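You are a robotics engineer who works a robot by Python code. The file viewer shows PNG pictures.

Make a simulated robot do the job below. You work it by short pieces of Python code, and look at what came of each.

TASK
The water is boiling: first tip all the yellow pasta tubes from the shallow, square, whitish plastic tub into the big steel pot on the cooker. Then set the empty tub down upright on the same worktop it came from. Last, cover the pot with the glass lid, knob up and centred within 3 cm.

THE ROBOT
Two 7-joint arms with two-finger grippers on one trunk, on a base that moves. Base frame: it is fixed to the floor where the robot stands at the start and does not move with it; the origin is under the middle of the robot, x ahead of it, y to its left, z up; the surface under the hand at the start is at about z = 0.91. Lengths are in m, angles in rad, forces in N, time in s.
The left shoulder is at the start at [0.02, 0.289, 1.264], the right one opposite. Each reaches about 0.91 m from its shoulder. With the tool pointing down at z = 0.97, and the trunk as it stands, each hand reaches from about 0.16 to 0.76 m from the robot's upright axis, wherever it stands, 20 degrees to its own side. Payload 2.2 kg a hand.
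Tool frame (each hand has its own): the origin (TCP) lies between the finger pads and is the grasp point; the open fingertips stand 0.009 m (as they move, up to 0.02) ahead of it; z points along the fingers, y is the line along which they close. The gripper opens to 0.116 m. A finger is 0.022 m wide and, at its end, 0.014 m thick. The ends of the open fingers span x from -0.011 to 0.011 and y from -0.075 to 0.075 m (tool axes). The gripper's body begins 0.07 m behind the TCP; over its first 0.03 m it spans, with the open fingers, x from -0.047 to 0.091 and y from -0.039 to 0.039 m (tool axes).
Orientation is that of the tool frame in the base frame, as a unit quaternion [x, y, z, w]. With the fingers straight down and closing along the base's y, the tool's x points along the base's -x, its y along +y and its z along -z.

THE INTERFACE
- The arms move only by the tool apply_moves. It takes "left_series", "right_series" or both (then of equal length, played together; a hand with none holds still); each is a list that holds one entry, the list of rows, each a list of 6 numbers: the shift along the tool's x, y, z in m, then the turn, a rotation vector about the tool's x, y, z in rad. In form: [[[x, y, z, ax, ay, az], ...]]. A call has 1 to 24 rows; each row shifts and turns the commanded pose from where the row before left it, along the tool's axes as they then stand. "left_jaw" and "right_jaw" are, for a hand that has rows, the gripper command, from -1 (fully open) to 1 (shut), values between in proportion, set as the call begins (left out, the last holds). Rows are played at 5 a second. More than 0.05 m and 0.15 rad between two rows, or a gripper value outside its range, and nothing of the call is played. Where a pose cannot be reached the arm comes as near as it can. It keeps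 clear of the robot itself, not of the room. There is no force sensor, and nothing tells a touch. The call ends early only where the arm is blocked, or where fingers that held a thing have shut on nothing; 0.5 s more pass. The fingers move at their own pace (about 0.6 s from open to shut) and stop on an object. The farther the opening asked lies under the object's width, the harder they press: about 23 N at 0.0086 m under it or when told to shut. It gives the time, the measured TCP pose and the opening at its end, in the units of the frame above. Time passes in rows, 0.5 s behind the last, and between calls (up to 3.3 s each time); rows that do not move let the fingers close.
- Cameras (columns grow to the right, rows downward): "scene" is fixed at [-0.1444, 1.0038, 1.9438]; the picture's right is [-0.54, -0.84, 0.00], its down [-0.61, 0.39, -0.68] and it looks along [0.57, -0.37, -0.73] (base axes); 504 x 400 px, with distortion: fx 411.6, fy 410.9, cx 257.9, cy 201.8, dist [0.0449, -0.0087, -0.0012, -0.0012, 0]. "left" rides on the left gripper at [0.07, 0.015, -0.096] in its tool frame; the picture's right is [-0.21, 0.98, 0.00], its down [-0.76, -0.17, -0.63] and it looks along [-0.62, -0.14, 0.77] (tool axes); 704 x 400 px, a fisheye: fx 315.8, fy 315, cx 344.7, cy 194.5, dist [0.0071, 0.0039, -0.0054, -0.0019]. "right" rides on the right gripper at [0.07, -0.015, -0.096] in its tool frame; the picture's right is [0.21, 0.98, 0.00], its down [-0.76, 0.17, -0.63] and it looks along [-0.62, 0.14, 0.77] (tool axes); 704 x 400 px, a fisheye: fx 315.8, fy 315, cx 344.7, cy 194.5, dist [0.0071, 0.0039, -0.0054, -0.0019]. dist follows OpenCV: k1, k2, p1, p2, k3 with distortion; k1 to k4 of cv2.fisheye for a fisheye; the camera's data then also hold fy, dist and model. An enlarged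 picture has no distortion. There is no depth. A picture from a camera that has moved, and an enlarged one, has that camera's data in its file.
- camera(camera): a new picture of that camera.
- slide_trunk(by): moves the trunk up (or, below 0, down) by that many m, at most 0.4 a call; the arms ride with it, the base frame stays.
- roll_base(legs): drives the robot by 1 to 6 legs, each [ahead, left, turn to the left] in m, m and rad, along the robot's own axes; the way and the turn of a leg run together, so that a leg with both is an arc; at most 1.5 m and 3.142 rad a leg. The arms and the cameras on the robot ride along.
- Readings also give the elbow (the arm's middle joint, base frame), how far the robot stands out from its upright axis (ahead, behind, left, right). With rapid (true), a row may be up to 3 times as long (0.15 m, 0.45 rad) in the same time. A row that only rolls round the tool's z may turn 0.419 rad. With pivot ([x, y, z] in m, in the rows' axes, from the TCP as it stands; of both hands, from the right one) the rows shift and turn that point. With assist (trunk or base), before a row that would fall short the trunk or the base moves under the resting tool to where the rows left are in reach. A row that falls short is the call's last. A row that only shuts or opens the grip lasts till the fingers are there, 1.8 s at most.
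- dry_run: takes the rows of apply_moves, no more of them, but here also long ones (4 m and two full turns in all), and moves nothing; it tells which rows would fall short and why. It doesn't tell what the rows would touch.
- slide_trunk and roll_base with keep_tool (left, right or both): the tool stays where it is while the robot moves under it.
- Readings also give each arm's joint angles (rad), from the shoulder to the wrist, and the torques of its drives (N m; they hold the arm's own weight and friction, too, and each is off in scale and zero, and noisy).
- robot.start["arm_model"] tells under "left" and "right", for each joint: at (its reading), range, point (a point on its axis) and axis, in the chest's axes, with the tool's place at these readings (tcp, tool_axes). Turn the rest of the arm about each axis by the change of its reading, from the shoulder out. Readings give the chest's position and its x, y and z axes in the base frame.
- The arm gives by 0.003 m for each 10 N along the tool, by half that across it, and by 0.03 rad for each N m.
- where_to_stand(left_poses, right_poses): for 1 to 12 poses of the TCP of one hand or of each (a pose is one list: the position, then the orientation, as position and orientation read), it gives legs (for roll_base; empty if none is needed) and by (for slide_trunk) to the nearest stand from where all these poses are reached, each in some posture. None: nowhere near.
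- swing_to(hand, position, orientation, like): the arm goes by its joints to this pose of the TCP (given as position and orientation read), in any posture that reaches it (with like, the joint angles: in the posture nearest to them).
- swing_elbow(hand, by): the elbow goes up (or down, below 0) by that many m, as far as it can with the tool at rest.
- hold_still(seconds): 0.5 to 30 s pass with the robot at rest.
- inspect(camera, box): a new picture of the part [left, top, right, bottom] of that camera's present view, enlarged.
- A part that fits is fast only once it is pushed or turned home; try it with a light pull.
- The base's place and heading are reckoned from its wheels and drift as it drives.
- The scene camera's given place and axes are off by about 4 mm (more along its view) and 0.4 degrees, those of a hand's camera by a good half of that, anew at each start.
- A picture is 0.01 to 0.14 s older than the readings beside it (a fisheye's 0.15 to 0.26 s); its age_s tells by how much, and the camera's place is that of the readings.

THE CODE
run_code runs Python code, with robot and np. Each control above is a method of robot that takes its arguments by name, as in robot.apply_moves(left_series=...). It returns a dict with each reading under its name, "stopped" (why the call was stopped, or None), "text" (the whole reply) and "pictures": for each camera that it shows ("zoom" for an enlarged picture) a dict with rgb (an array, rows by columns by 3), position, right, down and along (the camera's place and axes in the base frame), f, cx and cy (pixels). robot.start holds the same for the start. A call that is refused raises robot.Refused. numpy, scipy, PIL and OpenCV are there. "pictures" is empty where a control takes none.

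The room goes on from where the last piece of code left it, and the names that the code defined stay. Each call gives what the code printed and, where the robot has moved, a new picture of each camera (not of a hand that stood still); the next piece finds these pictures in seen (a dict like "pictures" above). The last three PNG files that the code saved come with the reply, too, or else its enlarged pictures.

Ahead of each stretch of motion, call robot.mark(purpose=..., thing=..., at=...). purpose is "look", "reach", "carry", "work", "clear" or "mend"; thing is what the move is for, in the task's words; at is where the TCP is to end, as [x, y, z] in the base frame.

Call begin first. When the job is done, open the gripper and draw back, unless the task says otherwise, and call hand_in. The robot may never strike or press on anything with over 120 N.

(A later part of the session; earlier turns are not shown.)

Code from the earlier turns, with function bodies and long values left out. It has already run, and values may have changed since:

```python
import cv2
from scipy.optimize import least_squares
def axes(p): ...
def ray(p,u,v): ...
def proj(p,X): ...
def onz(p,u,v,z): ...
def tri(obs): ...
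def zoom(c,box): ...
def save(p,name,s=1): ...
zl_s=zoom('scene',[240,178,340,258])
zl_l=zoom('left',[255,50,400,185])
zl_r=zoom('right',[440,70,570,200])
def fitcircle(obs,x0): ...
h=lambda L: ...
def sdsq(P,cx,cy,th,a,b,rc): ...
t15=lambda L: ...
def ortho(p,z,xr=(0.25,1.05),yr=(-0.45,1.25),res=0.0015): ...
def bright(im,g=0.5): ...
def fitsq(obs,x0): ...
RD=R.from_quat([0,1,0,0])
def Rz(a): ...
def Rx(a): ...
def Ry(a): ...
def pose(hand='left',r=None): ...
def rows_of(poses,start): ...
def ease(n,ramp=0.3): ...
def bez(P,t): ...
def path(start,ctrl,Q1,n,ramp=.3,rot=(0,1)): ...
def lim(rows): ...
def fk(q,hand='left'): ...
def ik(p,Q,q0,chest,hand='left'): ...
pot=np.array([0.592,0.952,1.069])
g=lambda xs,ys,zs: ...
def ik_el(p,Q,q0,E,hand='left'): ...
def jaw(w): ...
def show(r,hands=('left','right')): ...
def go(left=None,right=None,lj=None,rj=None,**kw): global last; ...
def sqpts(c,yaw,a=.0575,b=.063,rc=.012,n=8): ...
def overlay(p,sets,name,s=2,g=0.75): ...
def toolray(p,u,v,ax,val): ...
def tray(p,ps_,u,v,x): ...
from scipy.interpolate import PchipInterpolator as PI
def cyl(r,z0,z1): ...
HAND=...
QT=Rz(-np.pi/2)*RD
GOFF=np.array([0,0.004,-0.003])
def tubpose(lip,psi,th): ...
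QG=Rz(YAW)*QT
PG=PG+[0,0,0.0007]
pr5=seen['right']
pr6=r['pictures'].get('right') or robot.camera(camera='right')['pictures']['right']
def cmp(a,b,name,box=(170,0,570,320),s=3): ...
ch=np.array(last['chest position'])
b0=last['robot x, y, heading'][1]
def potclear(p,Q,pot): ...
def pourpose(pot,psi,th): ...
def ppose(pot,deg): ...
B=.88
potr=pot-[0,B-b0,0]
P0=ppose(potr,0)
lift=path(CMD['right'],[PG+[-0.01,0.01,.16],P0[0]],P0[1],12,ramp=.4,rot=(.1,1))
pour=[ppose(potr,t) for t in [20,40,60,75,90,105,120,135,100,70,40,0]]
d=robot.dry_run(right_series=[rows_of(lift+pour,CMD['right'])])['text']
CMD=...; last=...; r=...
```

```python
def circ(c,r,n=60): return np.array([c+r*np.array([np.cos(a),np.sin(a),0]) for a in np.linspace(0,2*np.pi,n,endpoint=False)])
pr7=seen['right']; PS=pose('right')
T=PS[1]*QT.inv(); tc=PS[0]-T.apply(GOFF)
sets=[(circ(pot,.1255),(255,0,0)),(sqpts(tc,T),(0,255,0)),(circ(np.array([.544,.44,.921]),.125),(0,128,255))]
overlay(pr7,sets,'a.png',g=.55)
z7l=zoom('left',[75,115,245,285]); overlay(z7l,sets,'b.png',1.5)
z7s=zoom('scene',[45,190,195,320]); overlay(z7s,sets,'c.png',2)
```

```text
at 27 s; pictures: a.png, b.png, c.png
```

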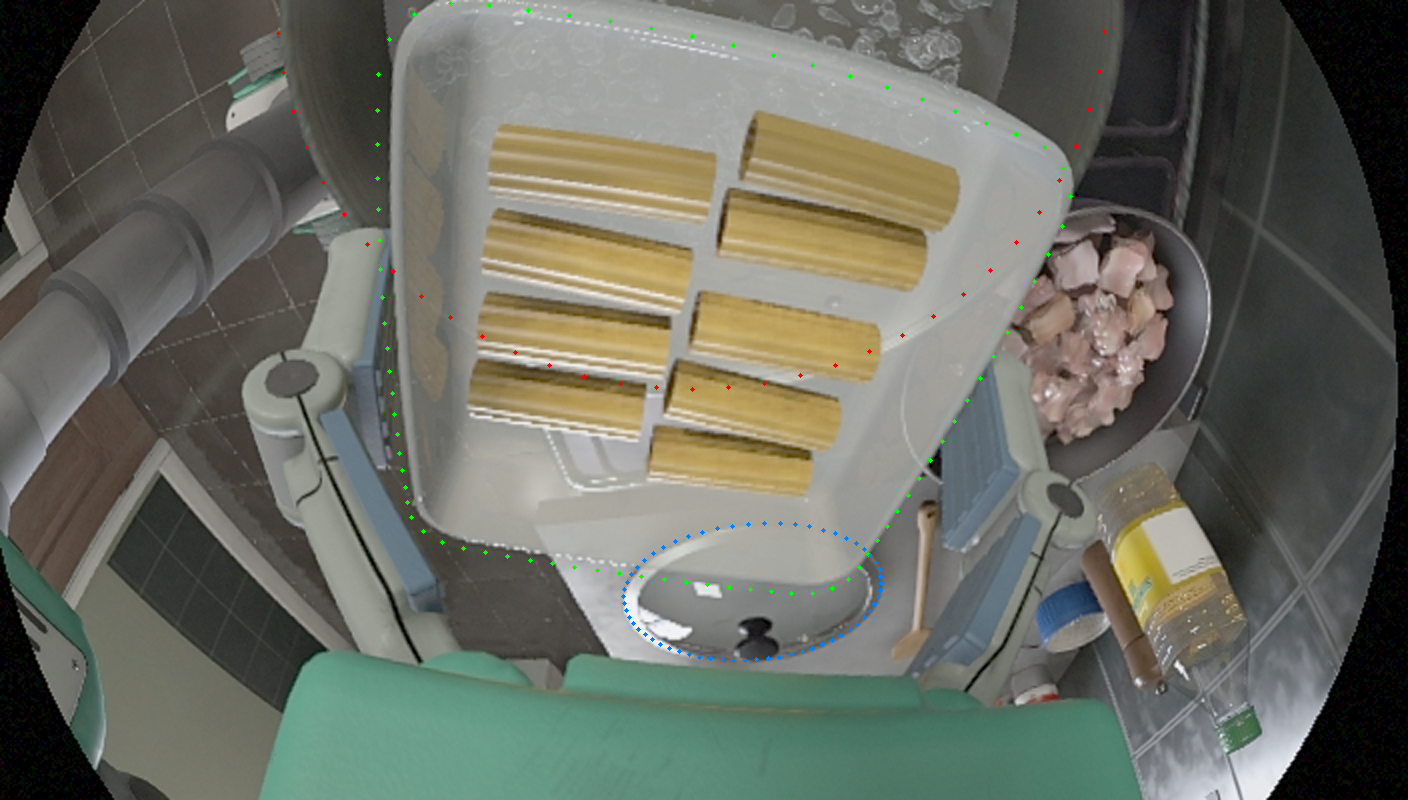

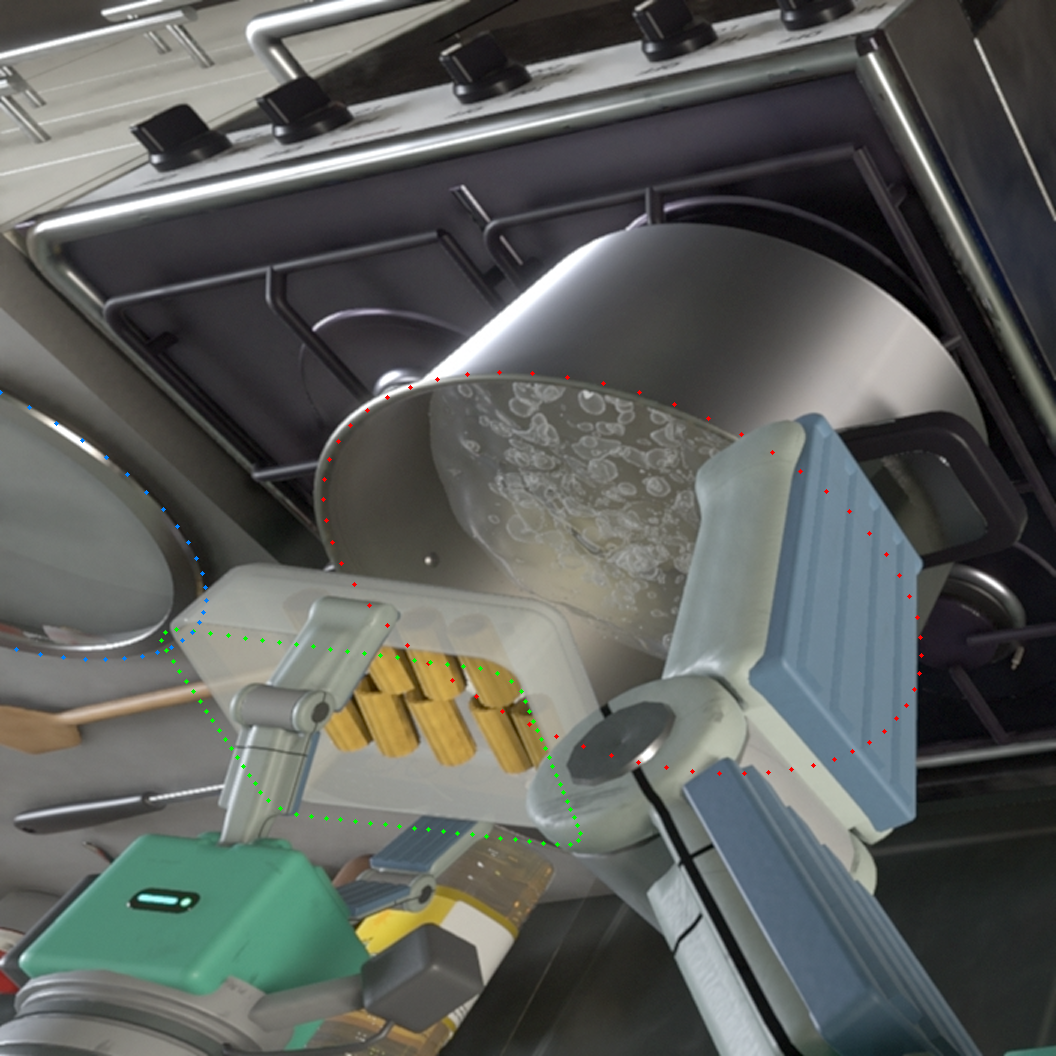

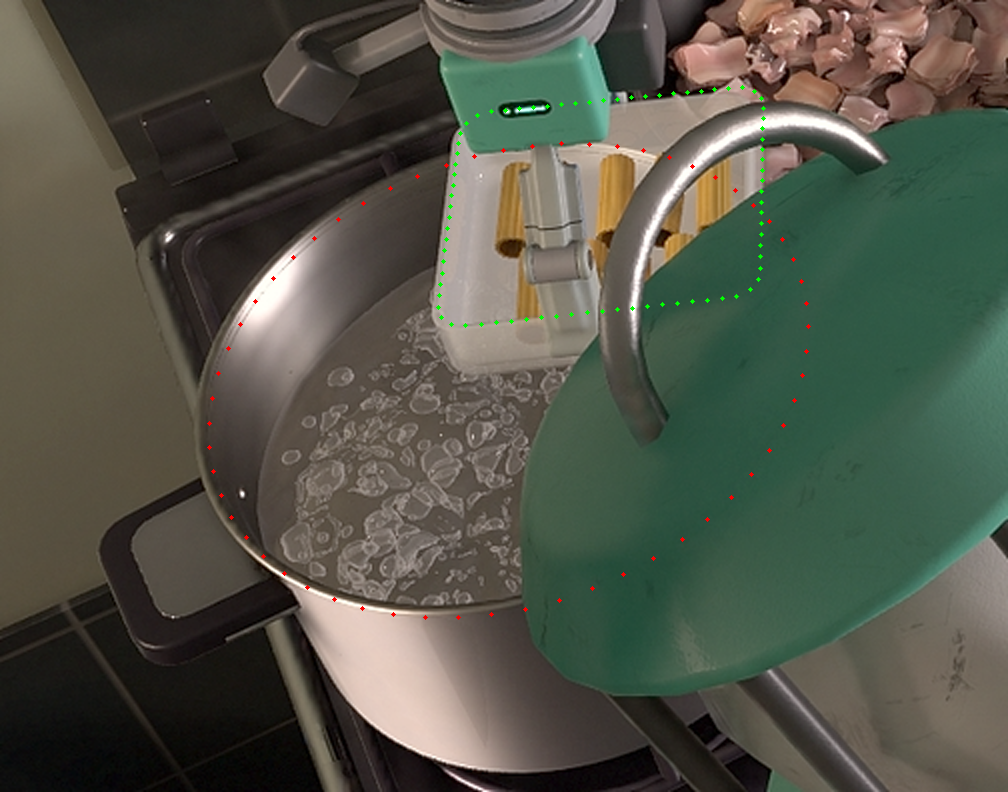

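```python
pot=np.array([0.595,0.950,1.069]); GOFF=np.array([0,0.004,0.0])
ang=[2,7,14,22,30,38,46,53,60,66,71.5,77,82,87,92,96.5,101,105.5,110,114,118,121.5,124,125]
d0=CMD['right'][0]-ppose(pot,0)[0]; print(d0)
pour=[(ppose(pot,a)[0]+d0*max(0,1-a/40),ppose(pot,a)[1]) for a in ang]
rw=rows_of(pour,CMD['right']); print(lim(rw),[potclear(*x,pot) for x in pour[14::3]])
d=robot.dry_run(right_series=[rw])['text']; print(d)
if d.startswith('every'):
    robot.mark(purpose='work',thing='yellow pasta tubes into the steel pot',at=[float(x) for x in pour[-1][0]])
    r=go(right=pour)
```

```text
[ 0.0018 -0.0106 -0.0022]
(24, np.float64(0.0161), np.float64(0.1423)) [(0.053, 0.078), (0.034, 0.059), (0.031, 0.051), (0.031, 0.046)]
every row is in reach
right (24, np.float64(0.0161), np.float64(0.1423))
t 32.2 stopped None base [0.0036, 0.885, -0.013] chest [0.0083, 0.8861, 1.2622]
right [0.5684, 0.9203, 1.2211] [0.418, 0.197, 0.802, -0.378] w 0.1077 q [1.587, 0.333, 1.101, 1.73, -1.182, 1.18, 2.642] tq [17.98, 0.11, 9.59, 0.29, -0.76, 0.91, -0.1] el [0.3728, 0.501, 1.2518]
 err [ 0.0003  0.003  -0.0013] [-0.0007  0.0006 -0.0009]
at 32 s; pictures: scene, right, left
```

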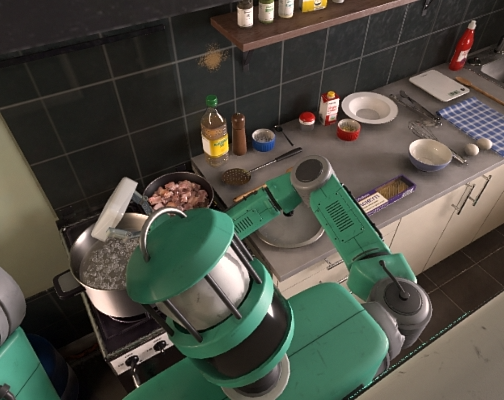

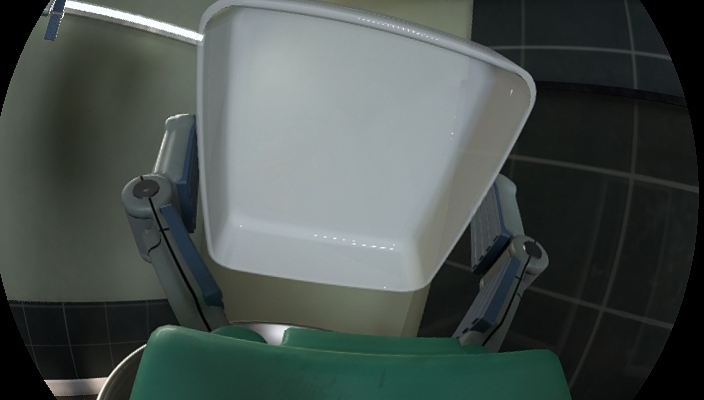

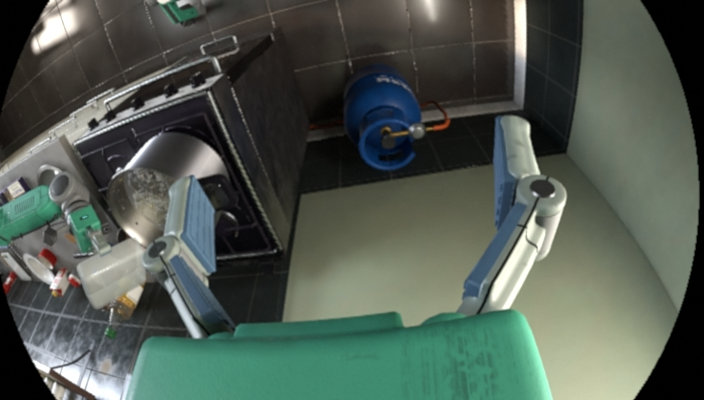

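```python
z8l=zoom('left',[60,100,290,300]); save(bright(z8l['rgb'],.7),'a.png',1.5)
z8s=zoom('scene',[45,170,215,340]); save(bright(z8s['rgb'],.7),'b.png',2)
ch=np.array(last['chest position']); b0=last['robot x, y, heading'][1]; B2=0.41
def tubpts(p,Q):
    T=Q*QT.inv(); tc=p-T.apply(GOFF); a=sqpts(tc,T); return np.vstack([a,a+T.apply([0,0,-.035])])
def tubclear(p,Q):
    X=tubpts(p,Q)-pot; r=np.hypot(X[:,0],X[:,1]); d1=np.hypot(r-.127,np.maximum(X[:,2],0)).min()
    d2=np.linalg.norm(np.maximum(np.c_[np.abs(X[:,0])-.043,np.abs(np.abs(X[:,1])-.148)-.028,X[:,2]+.022],0),axis=1).min(); return round(min(d1,d2),3)
QD=Rz(0.03)*QT; PDn=np.array([0.635,0.075,0.9445])
back=path(CMD['right'],[[.57,.82,1.25],[.615,.62,1.19],[PDn[0],PDn[1]+b0-B2,1.05]],QD,20,ramp=.2)
rw=rows_of(back,CMD['right']); print(lim(rw))
q=np.array(last['right_joint angles'])
for i,(p_,Q_) in enumerate(back):
    q,e=ik(p_,Q_,q,ch,'right')
    if i%2: print(p_,q.round(2),round(e,4),(fk(q,'right')[2][[3,5]]+ch).round(2).ravel(),potclear(p_,Q_,pot),tubclear(p_,Q_))
print(robot.dry_run(right_series=[rw+rows_of([(PDn+[0,b0-B2,0],QD)],back[-1])])['text'])
```

```text
(20, np.float64(0.0255), np.float64(0.1312))
[0.5689 0.8986 1.2265] [ 1.66  0.42  1.06  1.8  -1.16  1.08  2.66] 0.0001 [0.37 0.47 1.28 0.46 0.76 1.12] (0.055, 0.059) 0.118
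[0.5733 0.8526 1.2287] [ 1.83  0.58  0.96  1.9  -1.18  0.83  2.74] 0.0001 [0.34 0.42 1.33 0.46 0.69 1.17] (0.094, 0.106) 0.101
[0.5805 0.8025 1.2227] [ 2.01  0.69  0.85  1.91 -1.38  0.54  2.98] 0.0004 [0.3  0.38 1.37 0.48 0.62 1.21] (0.132, 0.127) 0.081
[0.589  0.7537 1.2102] [ 1.46  0.92  1.69  1.85 -1.08 -0.31  2.37] 0.0027 [0.27 0.32 1.24 0.49 0.57 1.25] (0.179, 0.158) 0.072
[0.5981 0.7069 1.1919] [ 1.55  0.94  1.65  1.75 -1.07 -0.62  2.33] 0.0001 [0.26 0.32 1.26 0.52 0.54 1.29] (0.217, 0.191) 0.082
[0.6074 0.6627 1.1681] [ 1.63  0.91  1.59  1.62 -1.1  -0.9   2.28] 0.0001 [0.27 0.33 1.28 0.55 0.52 1.31] (0.242, 0.219) 0.114
[0.6167 0.6219 1.1388] [ 1.69  0.85  1.51  1.49 -1.17 -1.12  2.22] 0.0001 [0.29 0.34 1.29 0.57 0.52 1.31] (0.245, 0.225) 0.116
[0.6254 0.586  1.1036] [ 1.72  0.77  1.42  1.37 -1.26 -1.29  2.16] 0.0001 [0.3  0.36 1.3  0.6  0.52 1.3 ] (0.219, 0.202) 0.125
[0.6324 0.5592 1.0667] [ 1.72  0.68  1.33  1.25 -1.35 -1.4   2.1 ] 0.0001 [0.32 0.39 1.3  0.63 0.54 1.27] (0.195, 0.167) 0.153
[0.635 0.55  1.05 ] [ 1.71  0.63  1.29  1.21 -1.39 -1.43  2.09] 0.0 [0.33 0.4  1.3  0.64 0.55 1.26] (0.186, 0.152) 0.165
every row is in reach
at 32 s; pictures: scene, a.png, b.png
```

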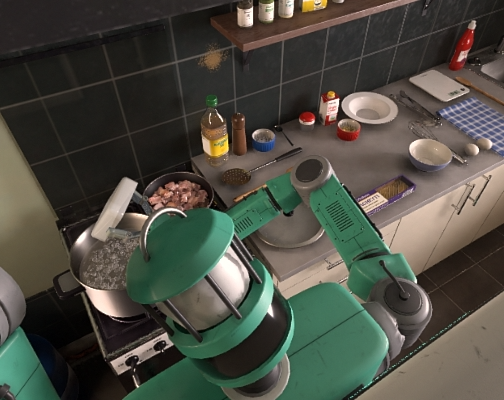

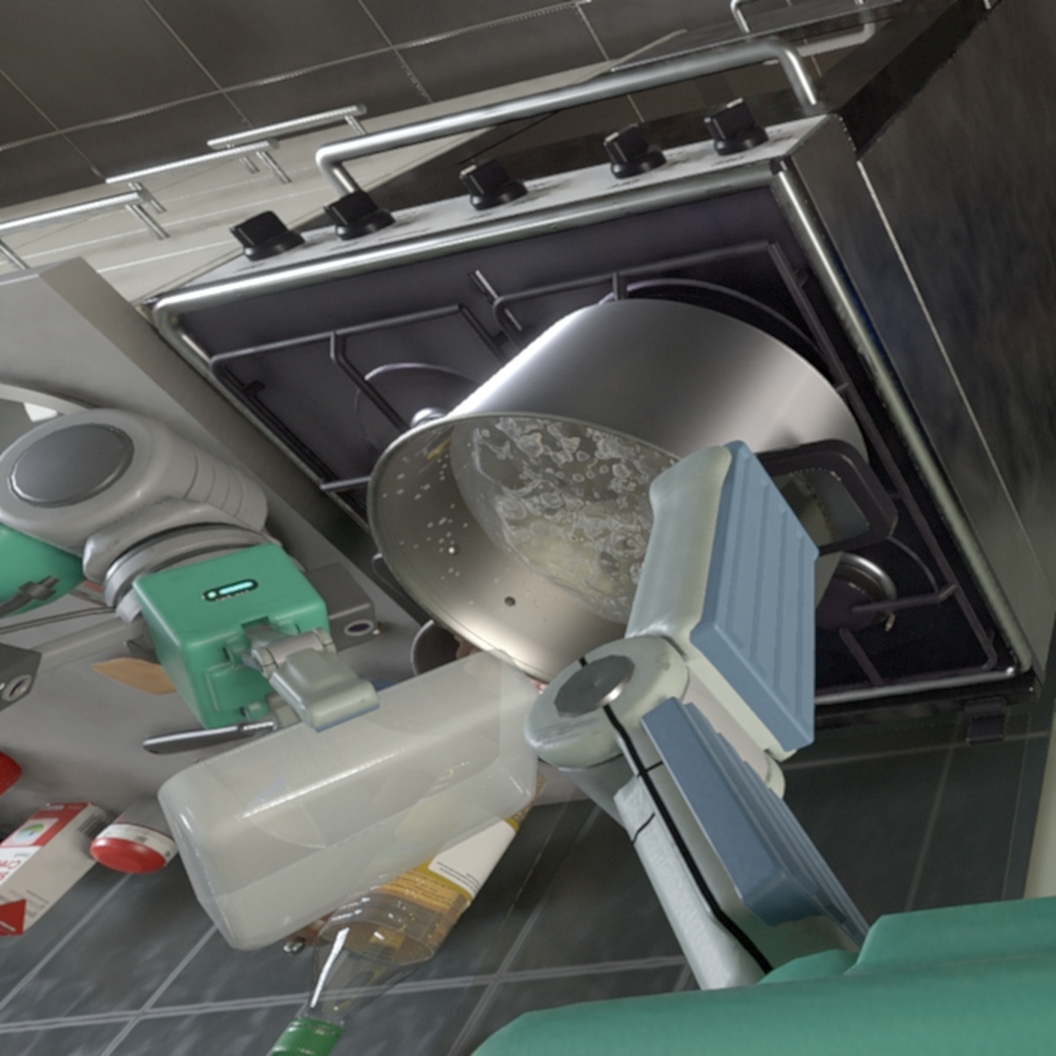

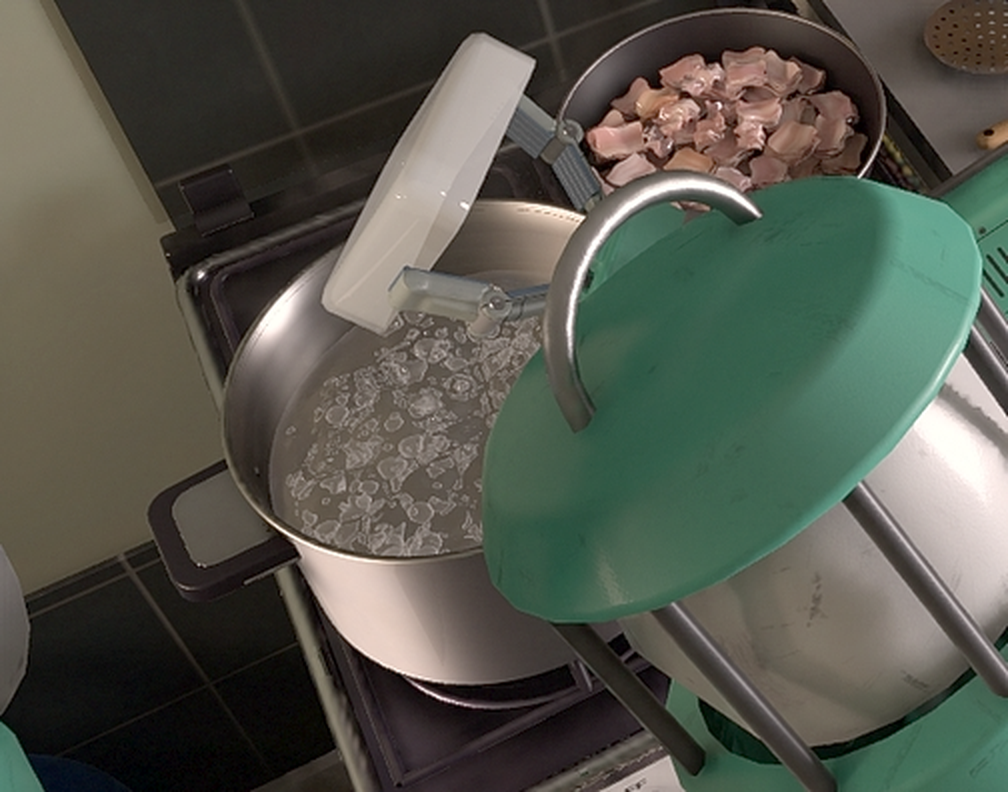

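```python
robot.mark(purpose='carry',thing='empty plastic tub',at=[float(x) for x in PDn])
r=go(right=back)
if r['stopped'] is None:
    r=robot.roll_base(legs=[[0.003,B2-b0,0]]); last=r; show(r)
    CMD={'left':pose('left'),'right':pose('right')}
```

```text
right (20, np.float64(0.0255), np.float64(0.1312))
t 38.5 stopped None base [0.0036, 0.8849, -0.013] chest [0.0084, 0.8852, 1.2649]
right [0.6338, 0.5534, 1.0506] [0.698, 0.716, 0.0, -0.001] w 0.1077 q [1.812, 0.592, 1.112, 1.216, -1.265, -1.342, 2.077] tq [20.2, -1.39, 7.96, -1.7, 0.03, 0.08, -0.18] el [0.3308, 0.4147, 1.3271]
 err [-0.0012  0.0034  0.0006] [ 0.0014  0.0014 -0.0045]
t 42.0 stopped None base [0.0025, 0.4009, -0.01] chest [0.0075, 0.399, 1.2642]
left [0.3603, 0.9093, 1.3824] [0.005, 1.0, 0.001, -0.001] w 0.1143 q [2.889, -0.152, -0.878, 1.679, 0.295, -1.419, -0.897] tq [10.7, -3.87, -3.93, -8.14, -0.02, 0.0, -0.01] el [0.1343, 0.6577, 1.6124]
right [0.6345, 0.0681, 1.0502] [0.697, 0.717, -0.001, -0.001] w 0.1077 q [1.812, 0.592, 1.112, 1.215, -1.267, -1.344, 2.075] tq [20.43, -1.61, 8.07, -1.85, -0.01, 0.09, -0.14] el [0.3296, -0.0714, 1.3276]
at 42 s; pictures: scene, right, left
```

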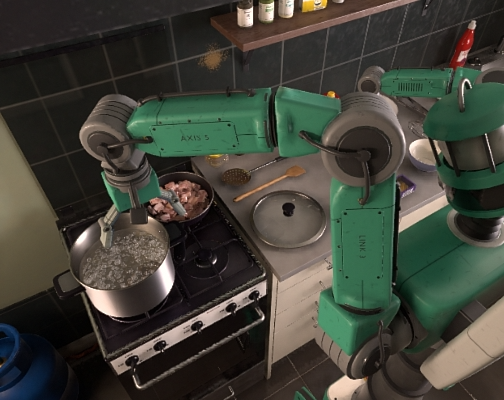

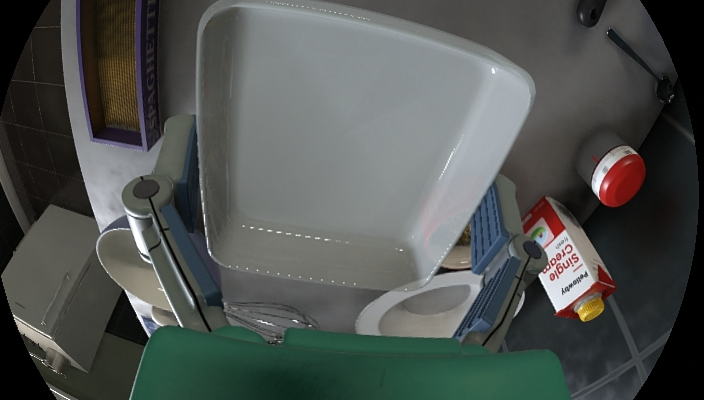

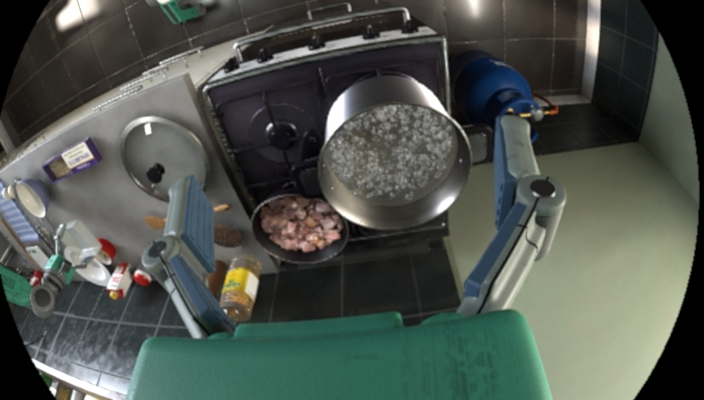

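```python
pl9=seen['left']; pr9=seen['right']
z9p=zoom('left',[305,70,485,240]); save(z9p,'a.png',1.5)
z9c=zoom('left',[190,40,400,270]); save(bright(z9c['rgb'],.65),'b.png',1.5)
z9k=zoom('left',[125,145,185,200]); save(bright(z9k['rgb'],.55),'c.png',1.5)
```

```text
at 42 s; pictures: a.png, b.png, c.png
```

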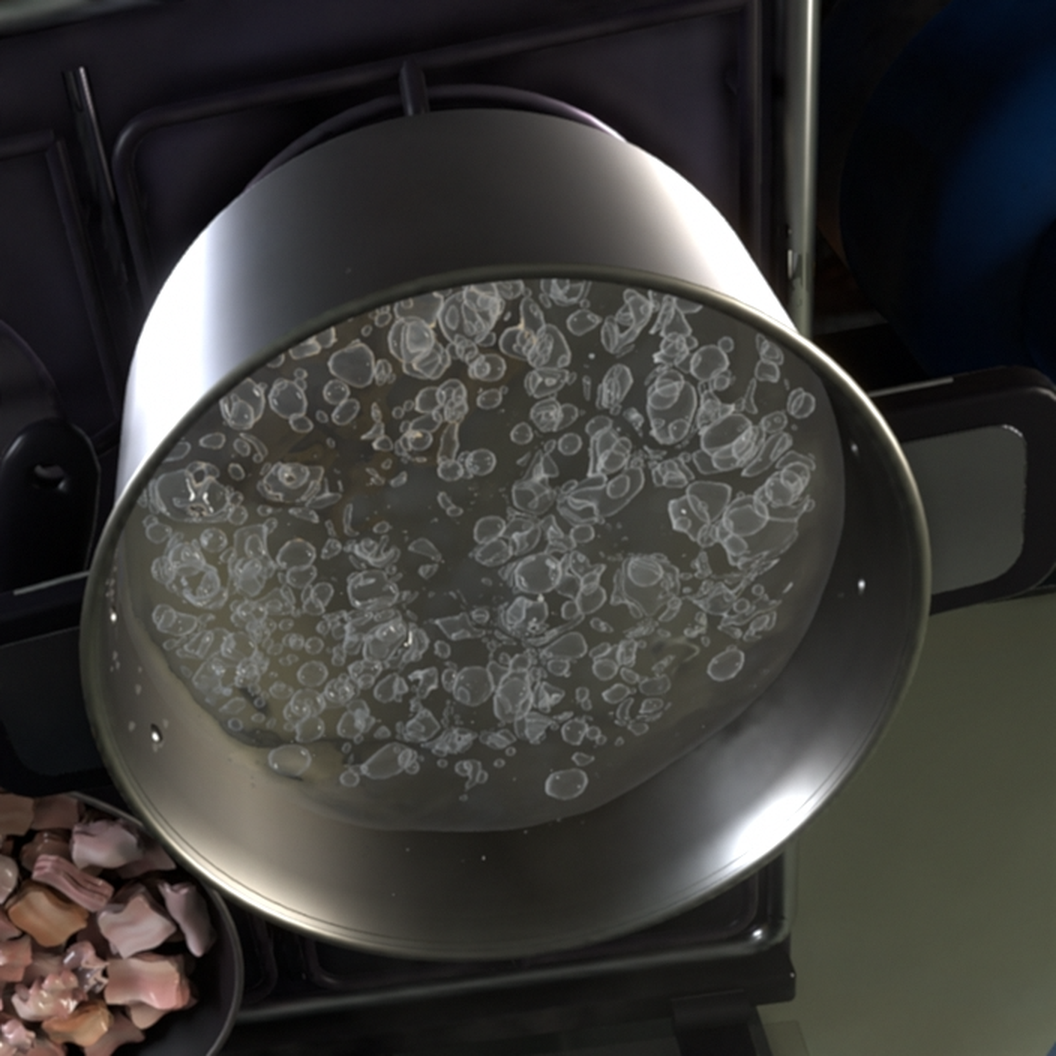

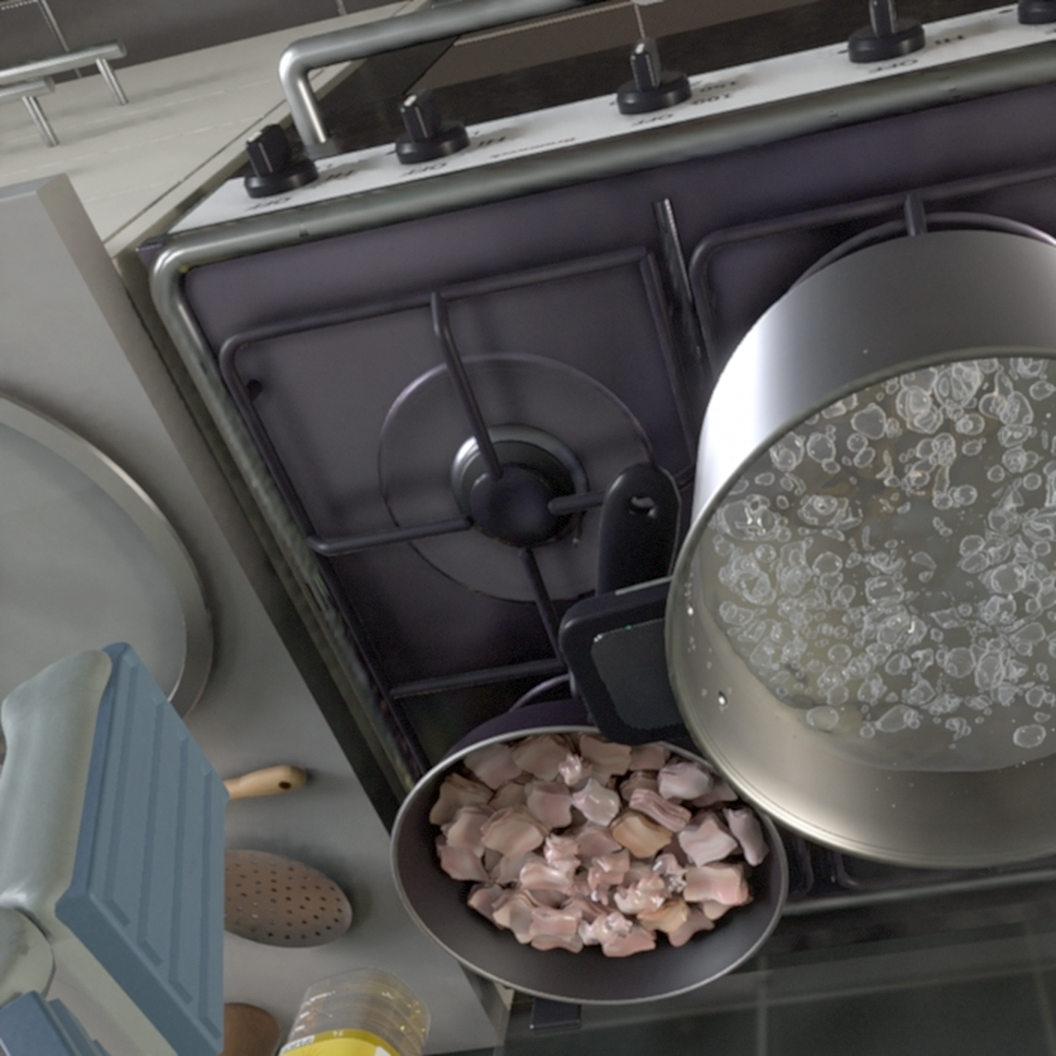

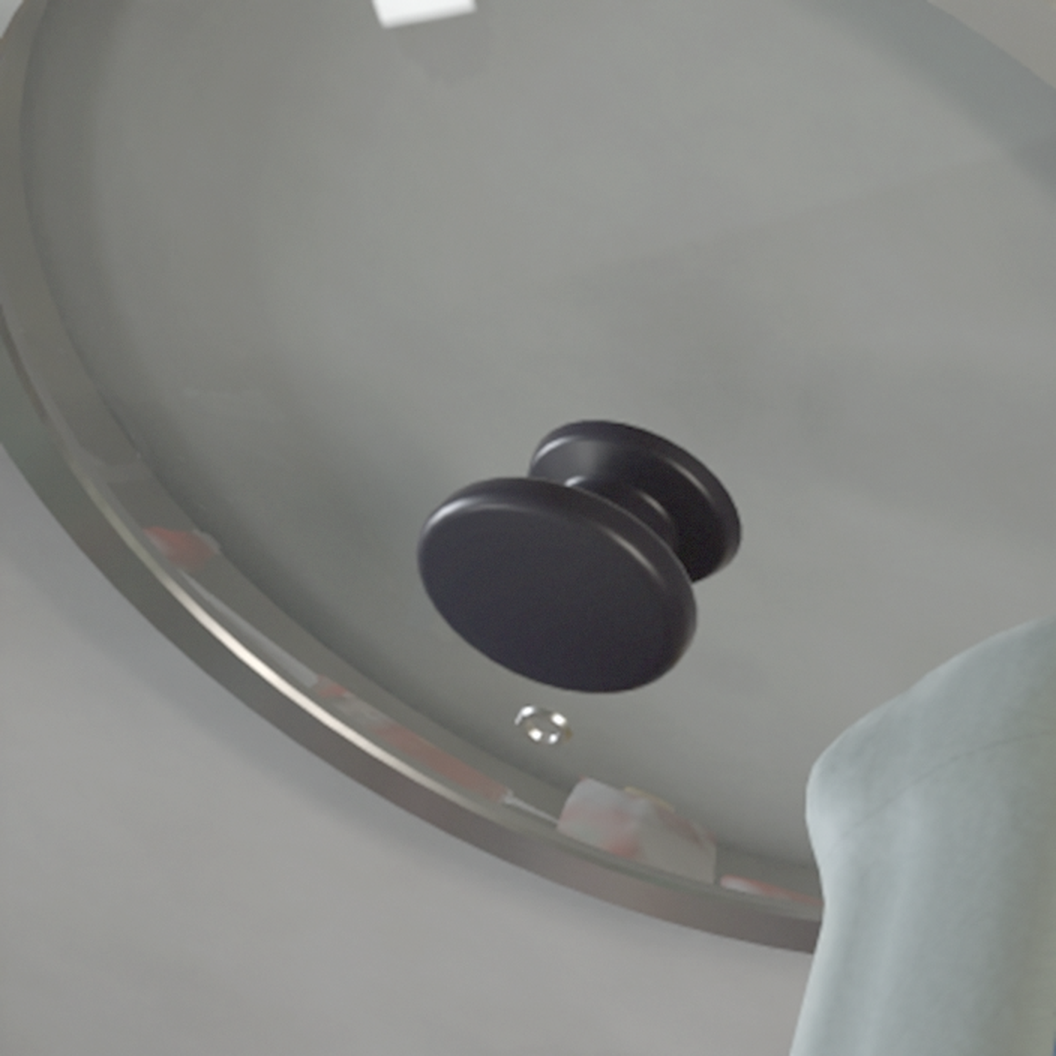

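```python
p9=t15([(80,650),(100,535),(160,440),(250,362),(380,291),(545,265),(700,286),(820,347),(900,440),(932,570),(900,705),(810,825),(680,913),(480,961),(300,932),(170,850),(103,760)])
for z in (1.066,1.069,1.072):
    o=least_squares(lambda x:[np.hypot(*(onz(z9p,u,v,z)[:2]-x[:2]))-x[2] for u,v in p9],[.59,.95,.125]); print(z,o.x,np.abs(o.fun).max())
print('vent now',onz(z9k,543/1.5,725/1.5,.9357),'was (0.5881,0.385)')
# knob head (mid), base (mid)
print('head',tri([(zl_l,354.5,461),(zl_r,331.5,456.5)]),onz(z9k,557/1.5,585/1.5,.969))
print('base',tri([(zl_s,486/2,341/2),(zl_r,309,433)]),tri([(zl_s,490.5/2,292/2),(zl_r,331.5,456.5)]),[onz(z9k,635/1.5,503/1.5,z) for z in(.94,.945,.95)])
print('head dia',np.linalg.norm(onz(zl_l,303,461,.969)-onz(zl_l,406,461,.969)))
zk=zoom('scene',[274,197,302,220]); save(bright(zk['rgb'],.5),'a.png',2)
KN=np.array([0.5445,0.440,0.967]); QK=Rz(-0.1)*RD; QP=Rz(0.25)*RD
reach=path(CMD['left'],[[.46,.78,1.17],[.54,.46,1.12],KN+[0,0,.045]],QK,20,rot=(0,.9))
carry=path((KN,QK),[KN+[0,0,.2],[.57,.62,1.175],pot+[0,0,.10]],QP,20)
sq=reach[1::2]+[(KN,QK)]+carry[1::2]+[(pot+[0,0,.045],QP),(pot+[-.05,-.02,.17],QP)]
print(robot.dry_run(left_series=[rows_of(sq,CMD['left'])])['text'])
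ch=np.array(last['chest position']); q=np.array(last['left_joint angles'])
for i,(p_,Q_) in enumerate(sq):
    q,e=ik(p_,Q_,q,ch)
    if i%2==0: print(p_,q.round(2),round(e,4),(fk(q)[2][3]+ch).round(2))
```

```text
1.066 [0.5957 0.9419 0.1266] 0.0011183249431679088
1.069 [0.5935 0.9418 0.1257] 0.0011101480617008302
1.072 [0.5913 0.9417 0.1248] 0.0011019711820147993
vent now [0.5881 0.3755 0.9357] was (0.5881,0.385)
head (array([0.5436, 0.4402, 0.9698]), [6.9810978284711385e-06, 6.981097828664249e-06]) [0.5443 0.4307 0.969 ]
base (array([0.5466, 0.442 , 0.9443]), [0.002150927204904674, 0.0021509272049047836]) (array([0.5462, 0.4422, 0.9687]), [0.0020731479783118907, 0.002073147978311941]) [array([0.5465, 0.4271, 0.94  ]), array([0.5442, 0.4317, 0.945 ]), array([0.5418, 0.4363, 0.95  ])]
head dia 0.041746967682073505
every row is in reach
[0.3681 0.8988 1.3661] [ 2.86 -0.16 -0.84  1.7   0.32 -1.38 -0.89] 0.0 [0.15 0.65 1.61]
[0.4168 0.8139 1.2736] [ 2.76 -0.29 -0.66  1.87  0.49 -1.18 -0.81] 0.0001 [0.18 0.6  1.59]
[0.4696 0.6867 1.1872] [ 2.67 -0.4  -0.36  1.88  0.62 -1.   -0.59] 0.0002 [0.2  0.55 1.55]
[0.5148 0.549  1.1129] [ 2.52 -0.4  -0.01  1.69  0.45 -0.85 -0.16] 0.0004 [0.24 0.54 1.52]
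[0.5428 0.4471 1.0315] [ 2.26 -0.4   0.19  1.42  0.14 -0.79  0.23] 0.0004 [0.3  0.54 1.45]
[0.5445 0.44   0.967 ] [ 2.11 -0.4   0.2   1.37  0.05 -0.7   0.31] 0.0001 [0.32 0.54 1.41]
[0.546  0.4512 1.0422] [ 2.27 -0.36  0.23  1.42  0.07 -0.8   0.32] 0.0001 [0.3  0.55 1.46]
[0.5594 0.5623 1.1424] [ 2.45 -0.16  0.15  1.5   0.04 -0.94  0.23] 0.0001 [0.28 0.62 1.52]
[0.5754 0.7185 1.1674] [ 2.46  0.06 -0.02  1.46 -0.04 -1.    0.09] 0.0001 [0.28 0.71 1.53]
[0.589  0.8739 1.1701] [ 2.38  0.28 -0.15  1.24 -0.11 -1.11 -0.05] 0.0002 [0.28 0.79 1.5 ]
[0.595 0.95  1.169] [ 2.3   0.39 -0.18  1.03 -0.12 -1.21 -0.12] 0.0001 [0.29 0.83 1.47]
[0.545 0.93  1.239] [ 2.54  0.34 -0.24  1.25 -0.14 -1.23 -0.1 ] 0.0003 [0.24 0.81 1.53]
at 42 s; pictures: scene, a.png
```

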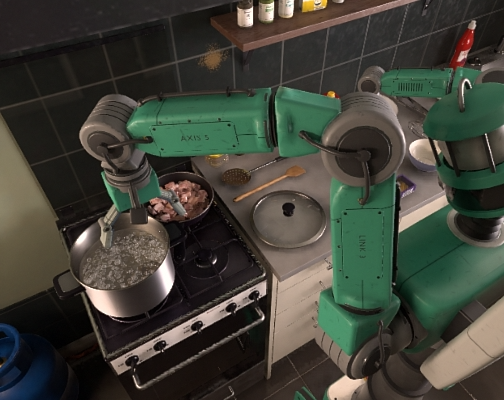

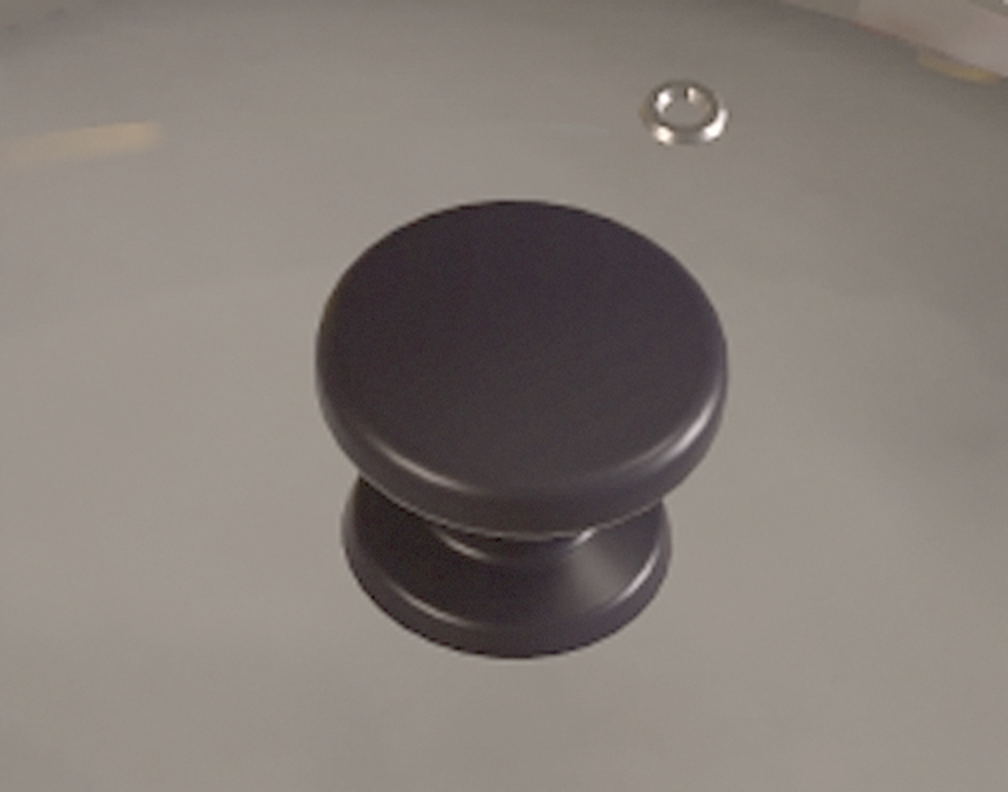

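```python
PD=np.array([0.6345,0.068,0.9445])
robot.mark(purpose='carry',thing='empty plastic tub',at=[float(x) for x in PD])
r=go(right=path(CMD['right'],[PD],CMD['right'][1],7,ramp=.5))
if r['stopped'] is None and r['right_position'][2]<0.9475:
    UP=PD+[-0.07,-0.03,0.13]
    robot.mark(purpose='clear',thing='empty plastic tub',at=[float(x) for x in UP])
    r=go(right=[CMD['right']],rj=-1)
    r=go(right=path(CMD['right'],[PD+[0,0,.08],UP],CMD['right'][1],7,ramp=.4))
```

```text
right (7, np.float64(0.0235), np.float64(0.0))
t 44.0 stopped None base [0.0014, 0.4028, -0.009] chest [0.0064, 0.3998, 1.264]
right [0.6328, 0.0718, 0.9442] [0.697, 0.717, 0.001, -0.001] w 0.1077 q [1.656, 0.553, 1.059, 1.161, -1.304, -1.175, 2.065] tq [20.71, -0.14, 7.16, -1.8, 0.04, -0.06, -0.22] el [0.3426, -0.0587, 1.2776]
 err [-0.0017  0.0038 -0.0003] [ 0.0029 -0.0028 -0.    ]
right (1, np.float64(0.0), np.float64(0.0))
t 44.7 stopped None base [0.0013, 0.4028, -0.009] chest [0.0066, 0.3998, 1.264]
right [0.6319, 0.0698, 0.9438] [0.696, 0.718, 0.0, -0.001] w 0.1146 q [1.655, 0.553, 1.059, 1.159, -1.302, -1.175, 2.063] tq [20.56, -0.35, 7.49, -1.85, 0.15, 0.04, -0.14] el [0.3426, -0.0587, 1.2776]
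 err [-0.0026  0.0018 -0.0007] [ 0.0014 -0.0014  0.0028]
right (7, np.float64(0.0314), np.float64(0.0))
t 46.5 stopped None base [0.0013, 0.4028, -0.009] chest [0.0063, 0.3989, 1.2645]
right [0.5611, 0.0378, 1.0753] [0.696, 0.718, 0.001, -0.001] w 0.1146 q [1.937, 0.806, 1.075, 1.552, -1.311, -1.353, 2.185] tq [16.84, -2.82, 8.86, -1.46, 0.06, 0.02, -0.2] el [0.2748, -0.1335, 1.35]
 err [-0.0034 -0.0002  0.0008] [ 0.0029 -0.0028  0.0028]
at 47 s; pictures: scene, right
```

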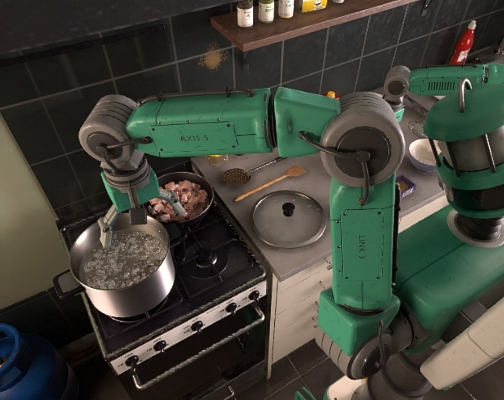

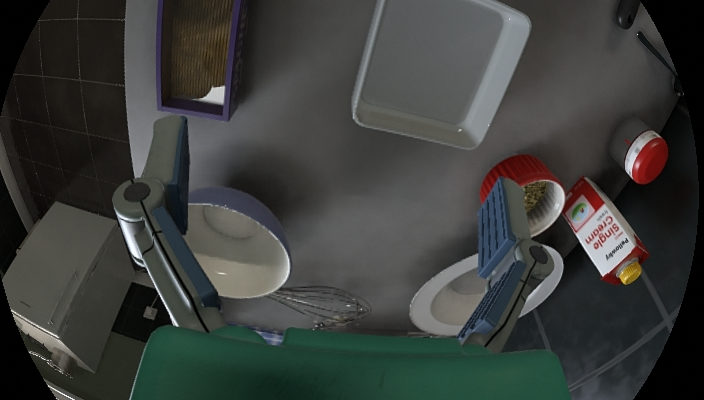

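```python
CMD['left']=pose('left'); print(CMD['left'][0])
KN=np.array([0.5438,0.432,0.969]); QK=Rz(0.0)*RD
reach=path(CMD['left'],[[.45,.78,1.19],[.54,.45,1.12],KN+[0,0,.045]],QK,19,rot=(0,.9))
d=robot.dry_run(left_series=[rows_of(reach+[(KN,QK)],CMD['left'])])['text']; print(d)
if d.startswith('every'):
    robot.mark(purpose='reach',thing='glass lid',at=[float(x) for x in KN])
    r=go(left=reach,lj=jaw(0.07))
```

```text
[0.3598 0.9111 1.3821]
every row is in reach
left (19, np.float64(0.0431), np.float64(0.0006))
t 51.3 stopped None base [0.0014, 0.4028, -0.009] chest [0.0073, 0.397, 1.264]
left [0.5428, 0.4322, 1.0162] [0.003, 1.0, 0.002, 0.0] w 0.0678 q [2.19, -0.25, 0.408, 1.419, -0.279, -0.778, 0.641] tq [21.51, 5.03, 1.01, -5.97, 0.14, 0.07, 0.0] el [0.3227, 0.5843, 1.4454]
 err [-0.001   0.0002  0.0022] [ 0.004  0.    -0.006]
at 51 s; pictures: scene, left
```

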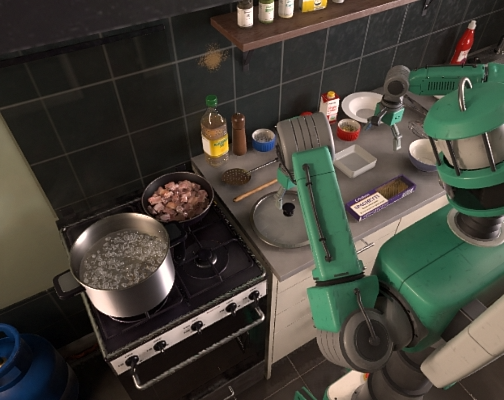

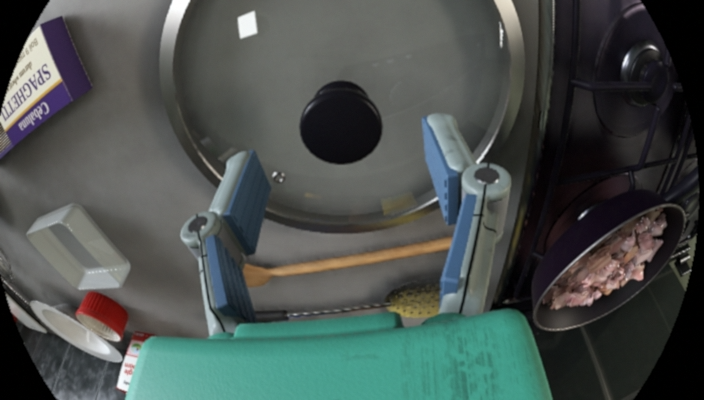

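```python
pl10=seen['left']; PL=pose('left')
tips=PL[0]+PL[1].apply([[x,y,.019] for x in(-.011,.011) for y in(-.034,.034)])
sets=[(circ(KN,.021,30),(255,0,0)),(circ(np.r_[KN[:2],.944],.017,30),(255,255,0)),(circ(np.r_[KN[:2],.921],.125),(0,128,255)),(tips,(0,255,0))]
overlay(pl10,sets,'a.png',g=.6)
z10=zoom('left',[230,50,460,210]); overlay(z10,sets,'b.png',1.5,g=.6)
```

```text
at 51 s; pictures: a.png, b.png
```

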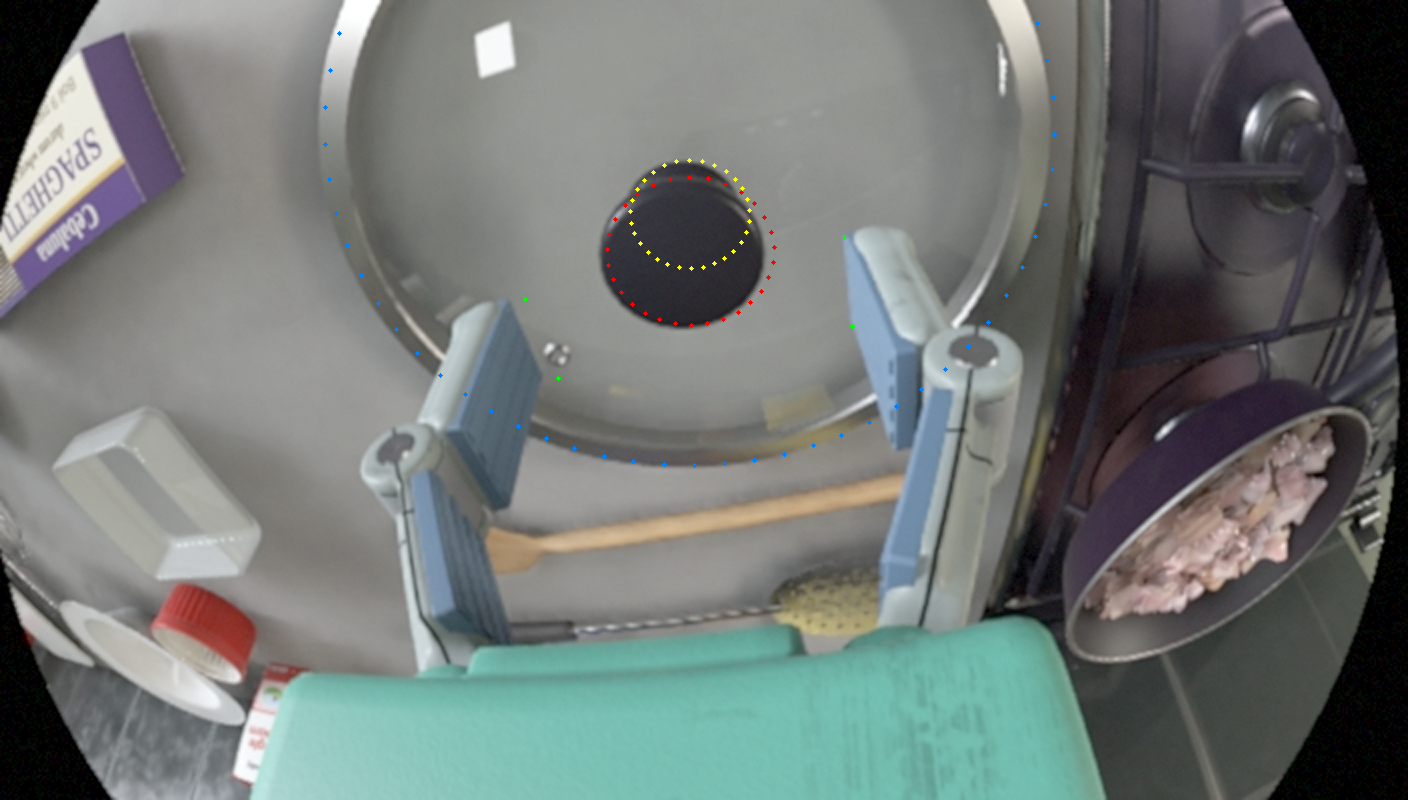

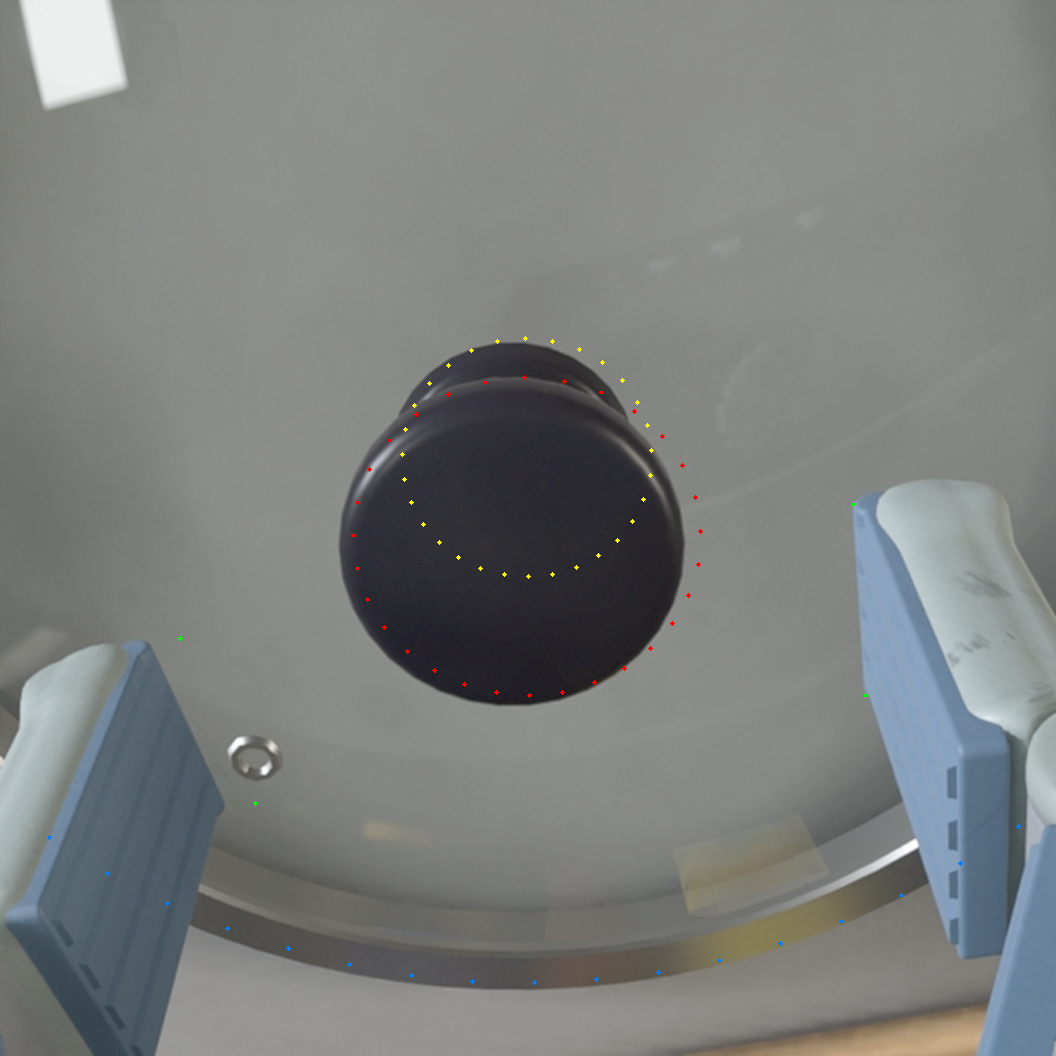

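```python
KG=np.array([0.545,0.4322,0.968])
r=go(left=path(CMD['left'],[KG],QK,4,ramp=.4))
r=go(left=[CMD['left']]*2,lj=1)
LG=pose('left'); pl11=robot.camera(camera='left')['pictures']['left']
if r['stopped'] is None and 0.028<r['left_width']<0.044:
    robot.mark(purpose='carry',thing='glass lid',at=[0.594,0.943,1.12])
    r=go(left=path(CMD['left'],[KG+[0,0,.03]],QK,4,ramp=.4))
    pl12=robot.camera(camera='left')['pictures']['left']; cmp(pl11,pl12,'a.png',box=(100,0,600,330),s=2.5)
```

```text
left (4, np.float64(0.0156), np.float64(0.0))
t 52.6 stopped None base [0.0014, 0.4028, -0.009] chest [0.0076, 0.3971, 1.265]
left [0.542, 0.4319, 0.9675] [0.003, 1.0, 0.002, 0.0] w 0.0678 q [2.087, -0.262, 0.391, 1.388, -0.332, -0.719, 0.674] tq [22.1, 3.75, 0.88, -6.2, 0.14, 0.07, 0.02] el [0.341, 0.5831, 1.411]
 err [-0.003  -0.0003 -0.0005] [ 0.004  0.    -0.006]
left (2, np.float64(0.0), np.float64(0.0))
t 53.9 stopped None base [0.0013, 0.4028, -0.009] chest [0.0077, 0.3969, 1.265]
left [0.5417, 0.432, 0.9679] [0.001, 1.0, 0.001, 0.0] w 0.035 q [2.091, -0.264, 0.389, 1.391, -0.328, -0.716, 0.677] tq [21.75, 4.33, 1.22, -5.71, 0.09, -0.09, -0.11] el [0.3393, 0.5811, 1.4151]
 err [-0.0033 -0.0002 -0.0001] [ 0.002  0.    -0.002]
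left (4, np.float64(0.0102), np.float64(0.0))
t 55.1 stopped None base [0.0014, 0.4028, -0.009] chest [0.0081, 0.3969, 1.265]
left [0.544, 0.4321, 0.9997] [0.001, 1.0, 0.001, -0.001] w 0.035 q [2.149, -0.25, 0.41, 1.403, -0.312, -0.761, 0.667] tq [24.12, 5.44, 1.38, -7.15, 0.02, 0.08, 0.01] el [0.3306, 0.5853, 1.4325]
 err [-0.001  -0.0001  0.0017] [ 0.002  0.002 -0.002]
at 55 s; pictures: scene, left, a.png
```

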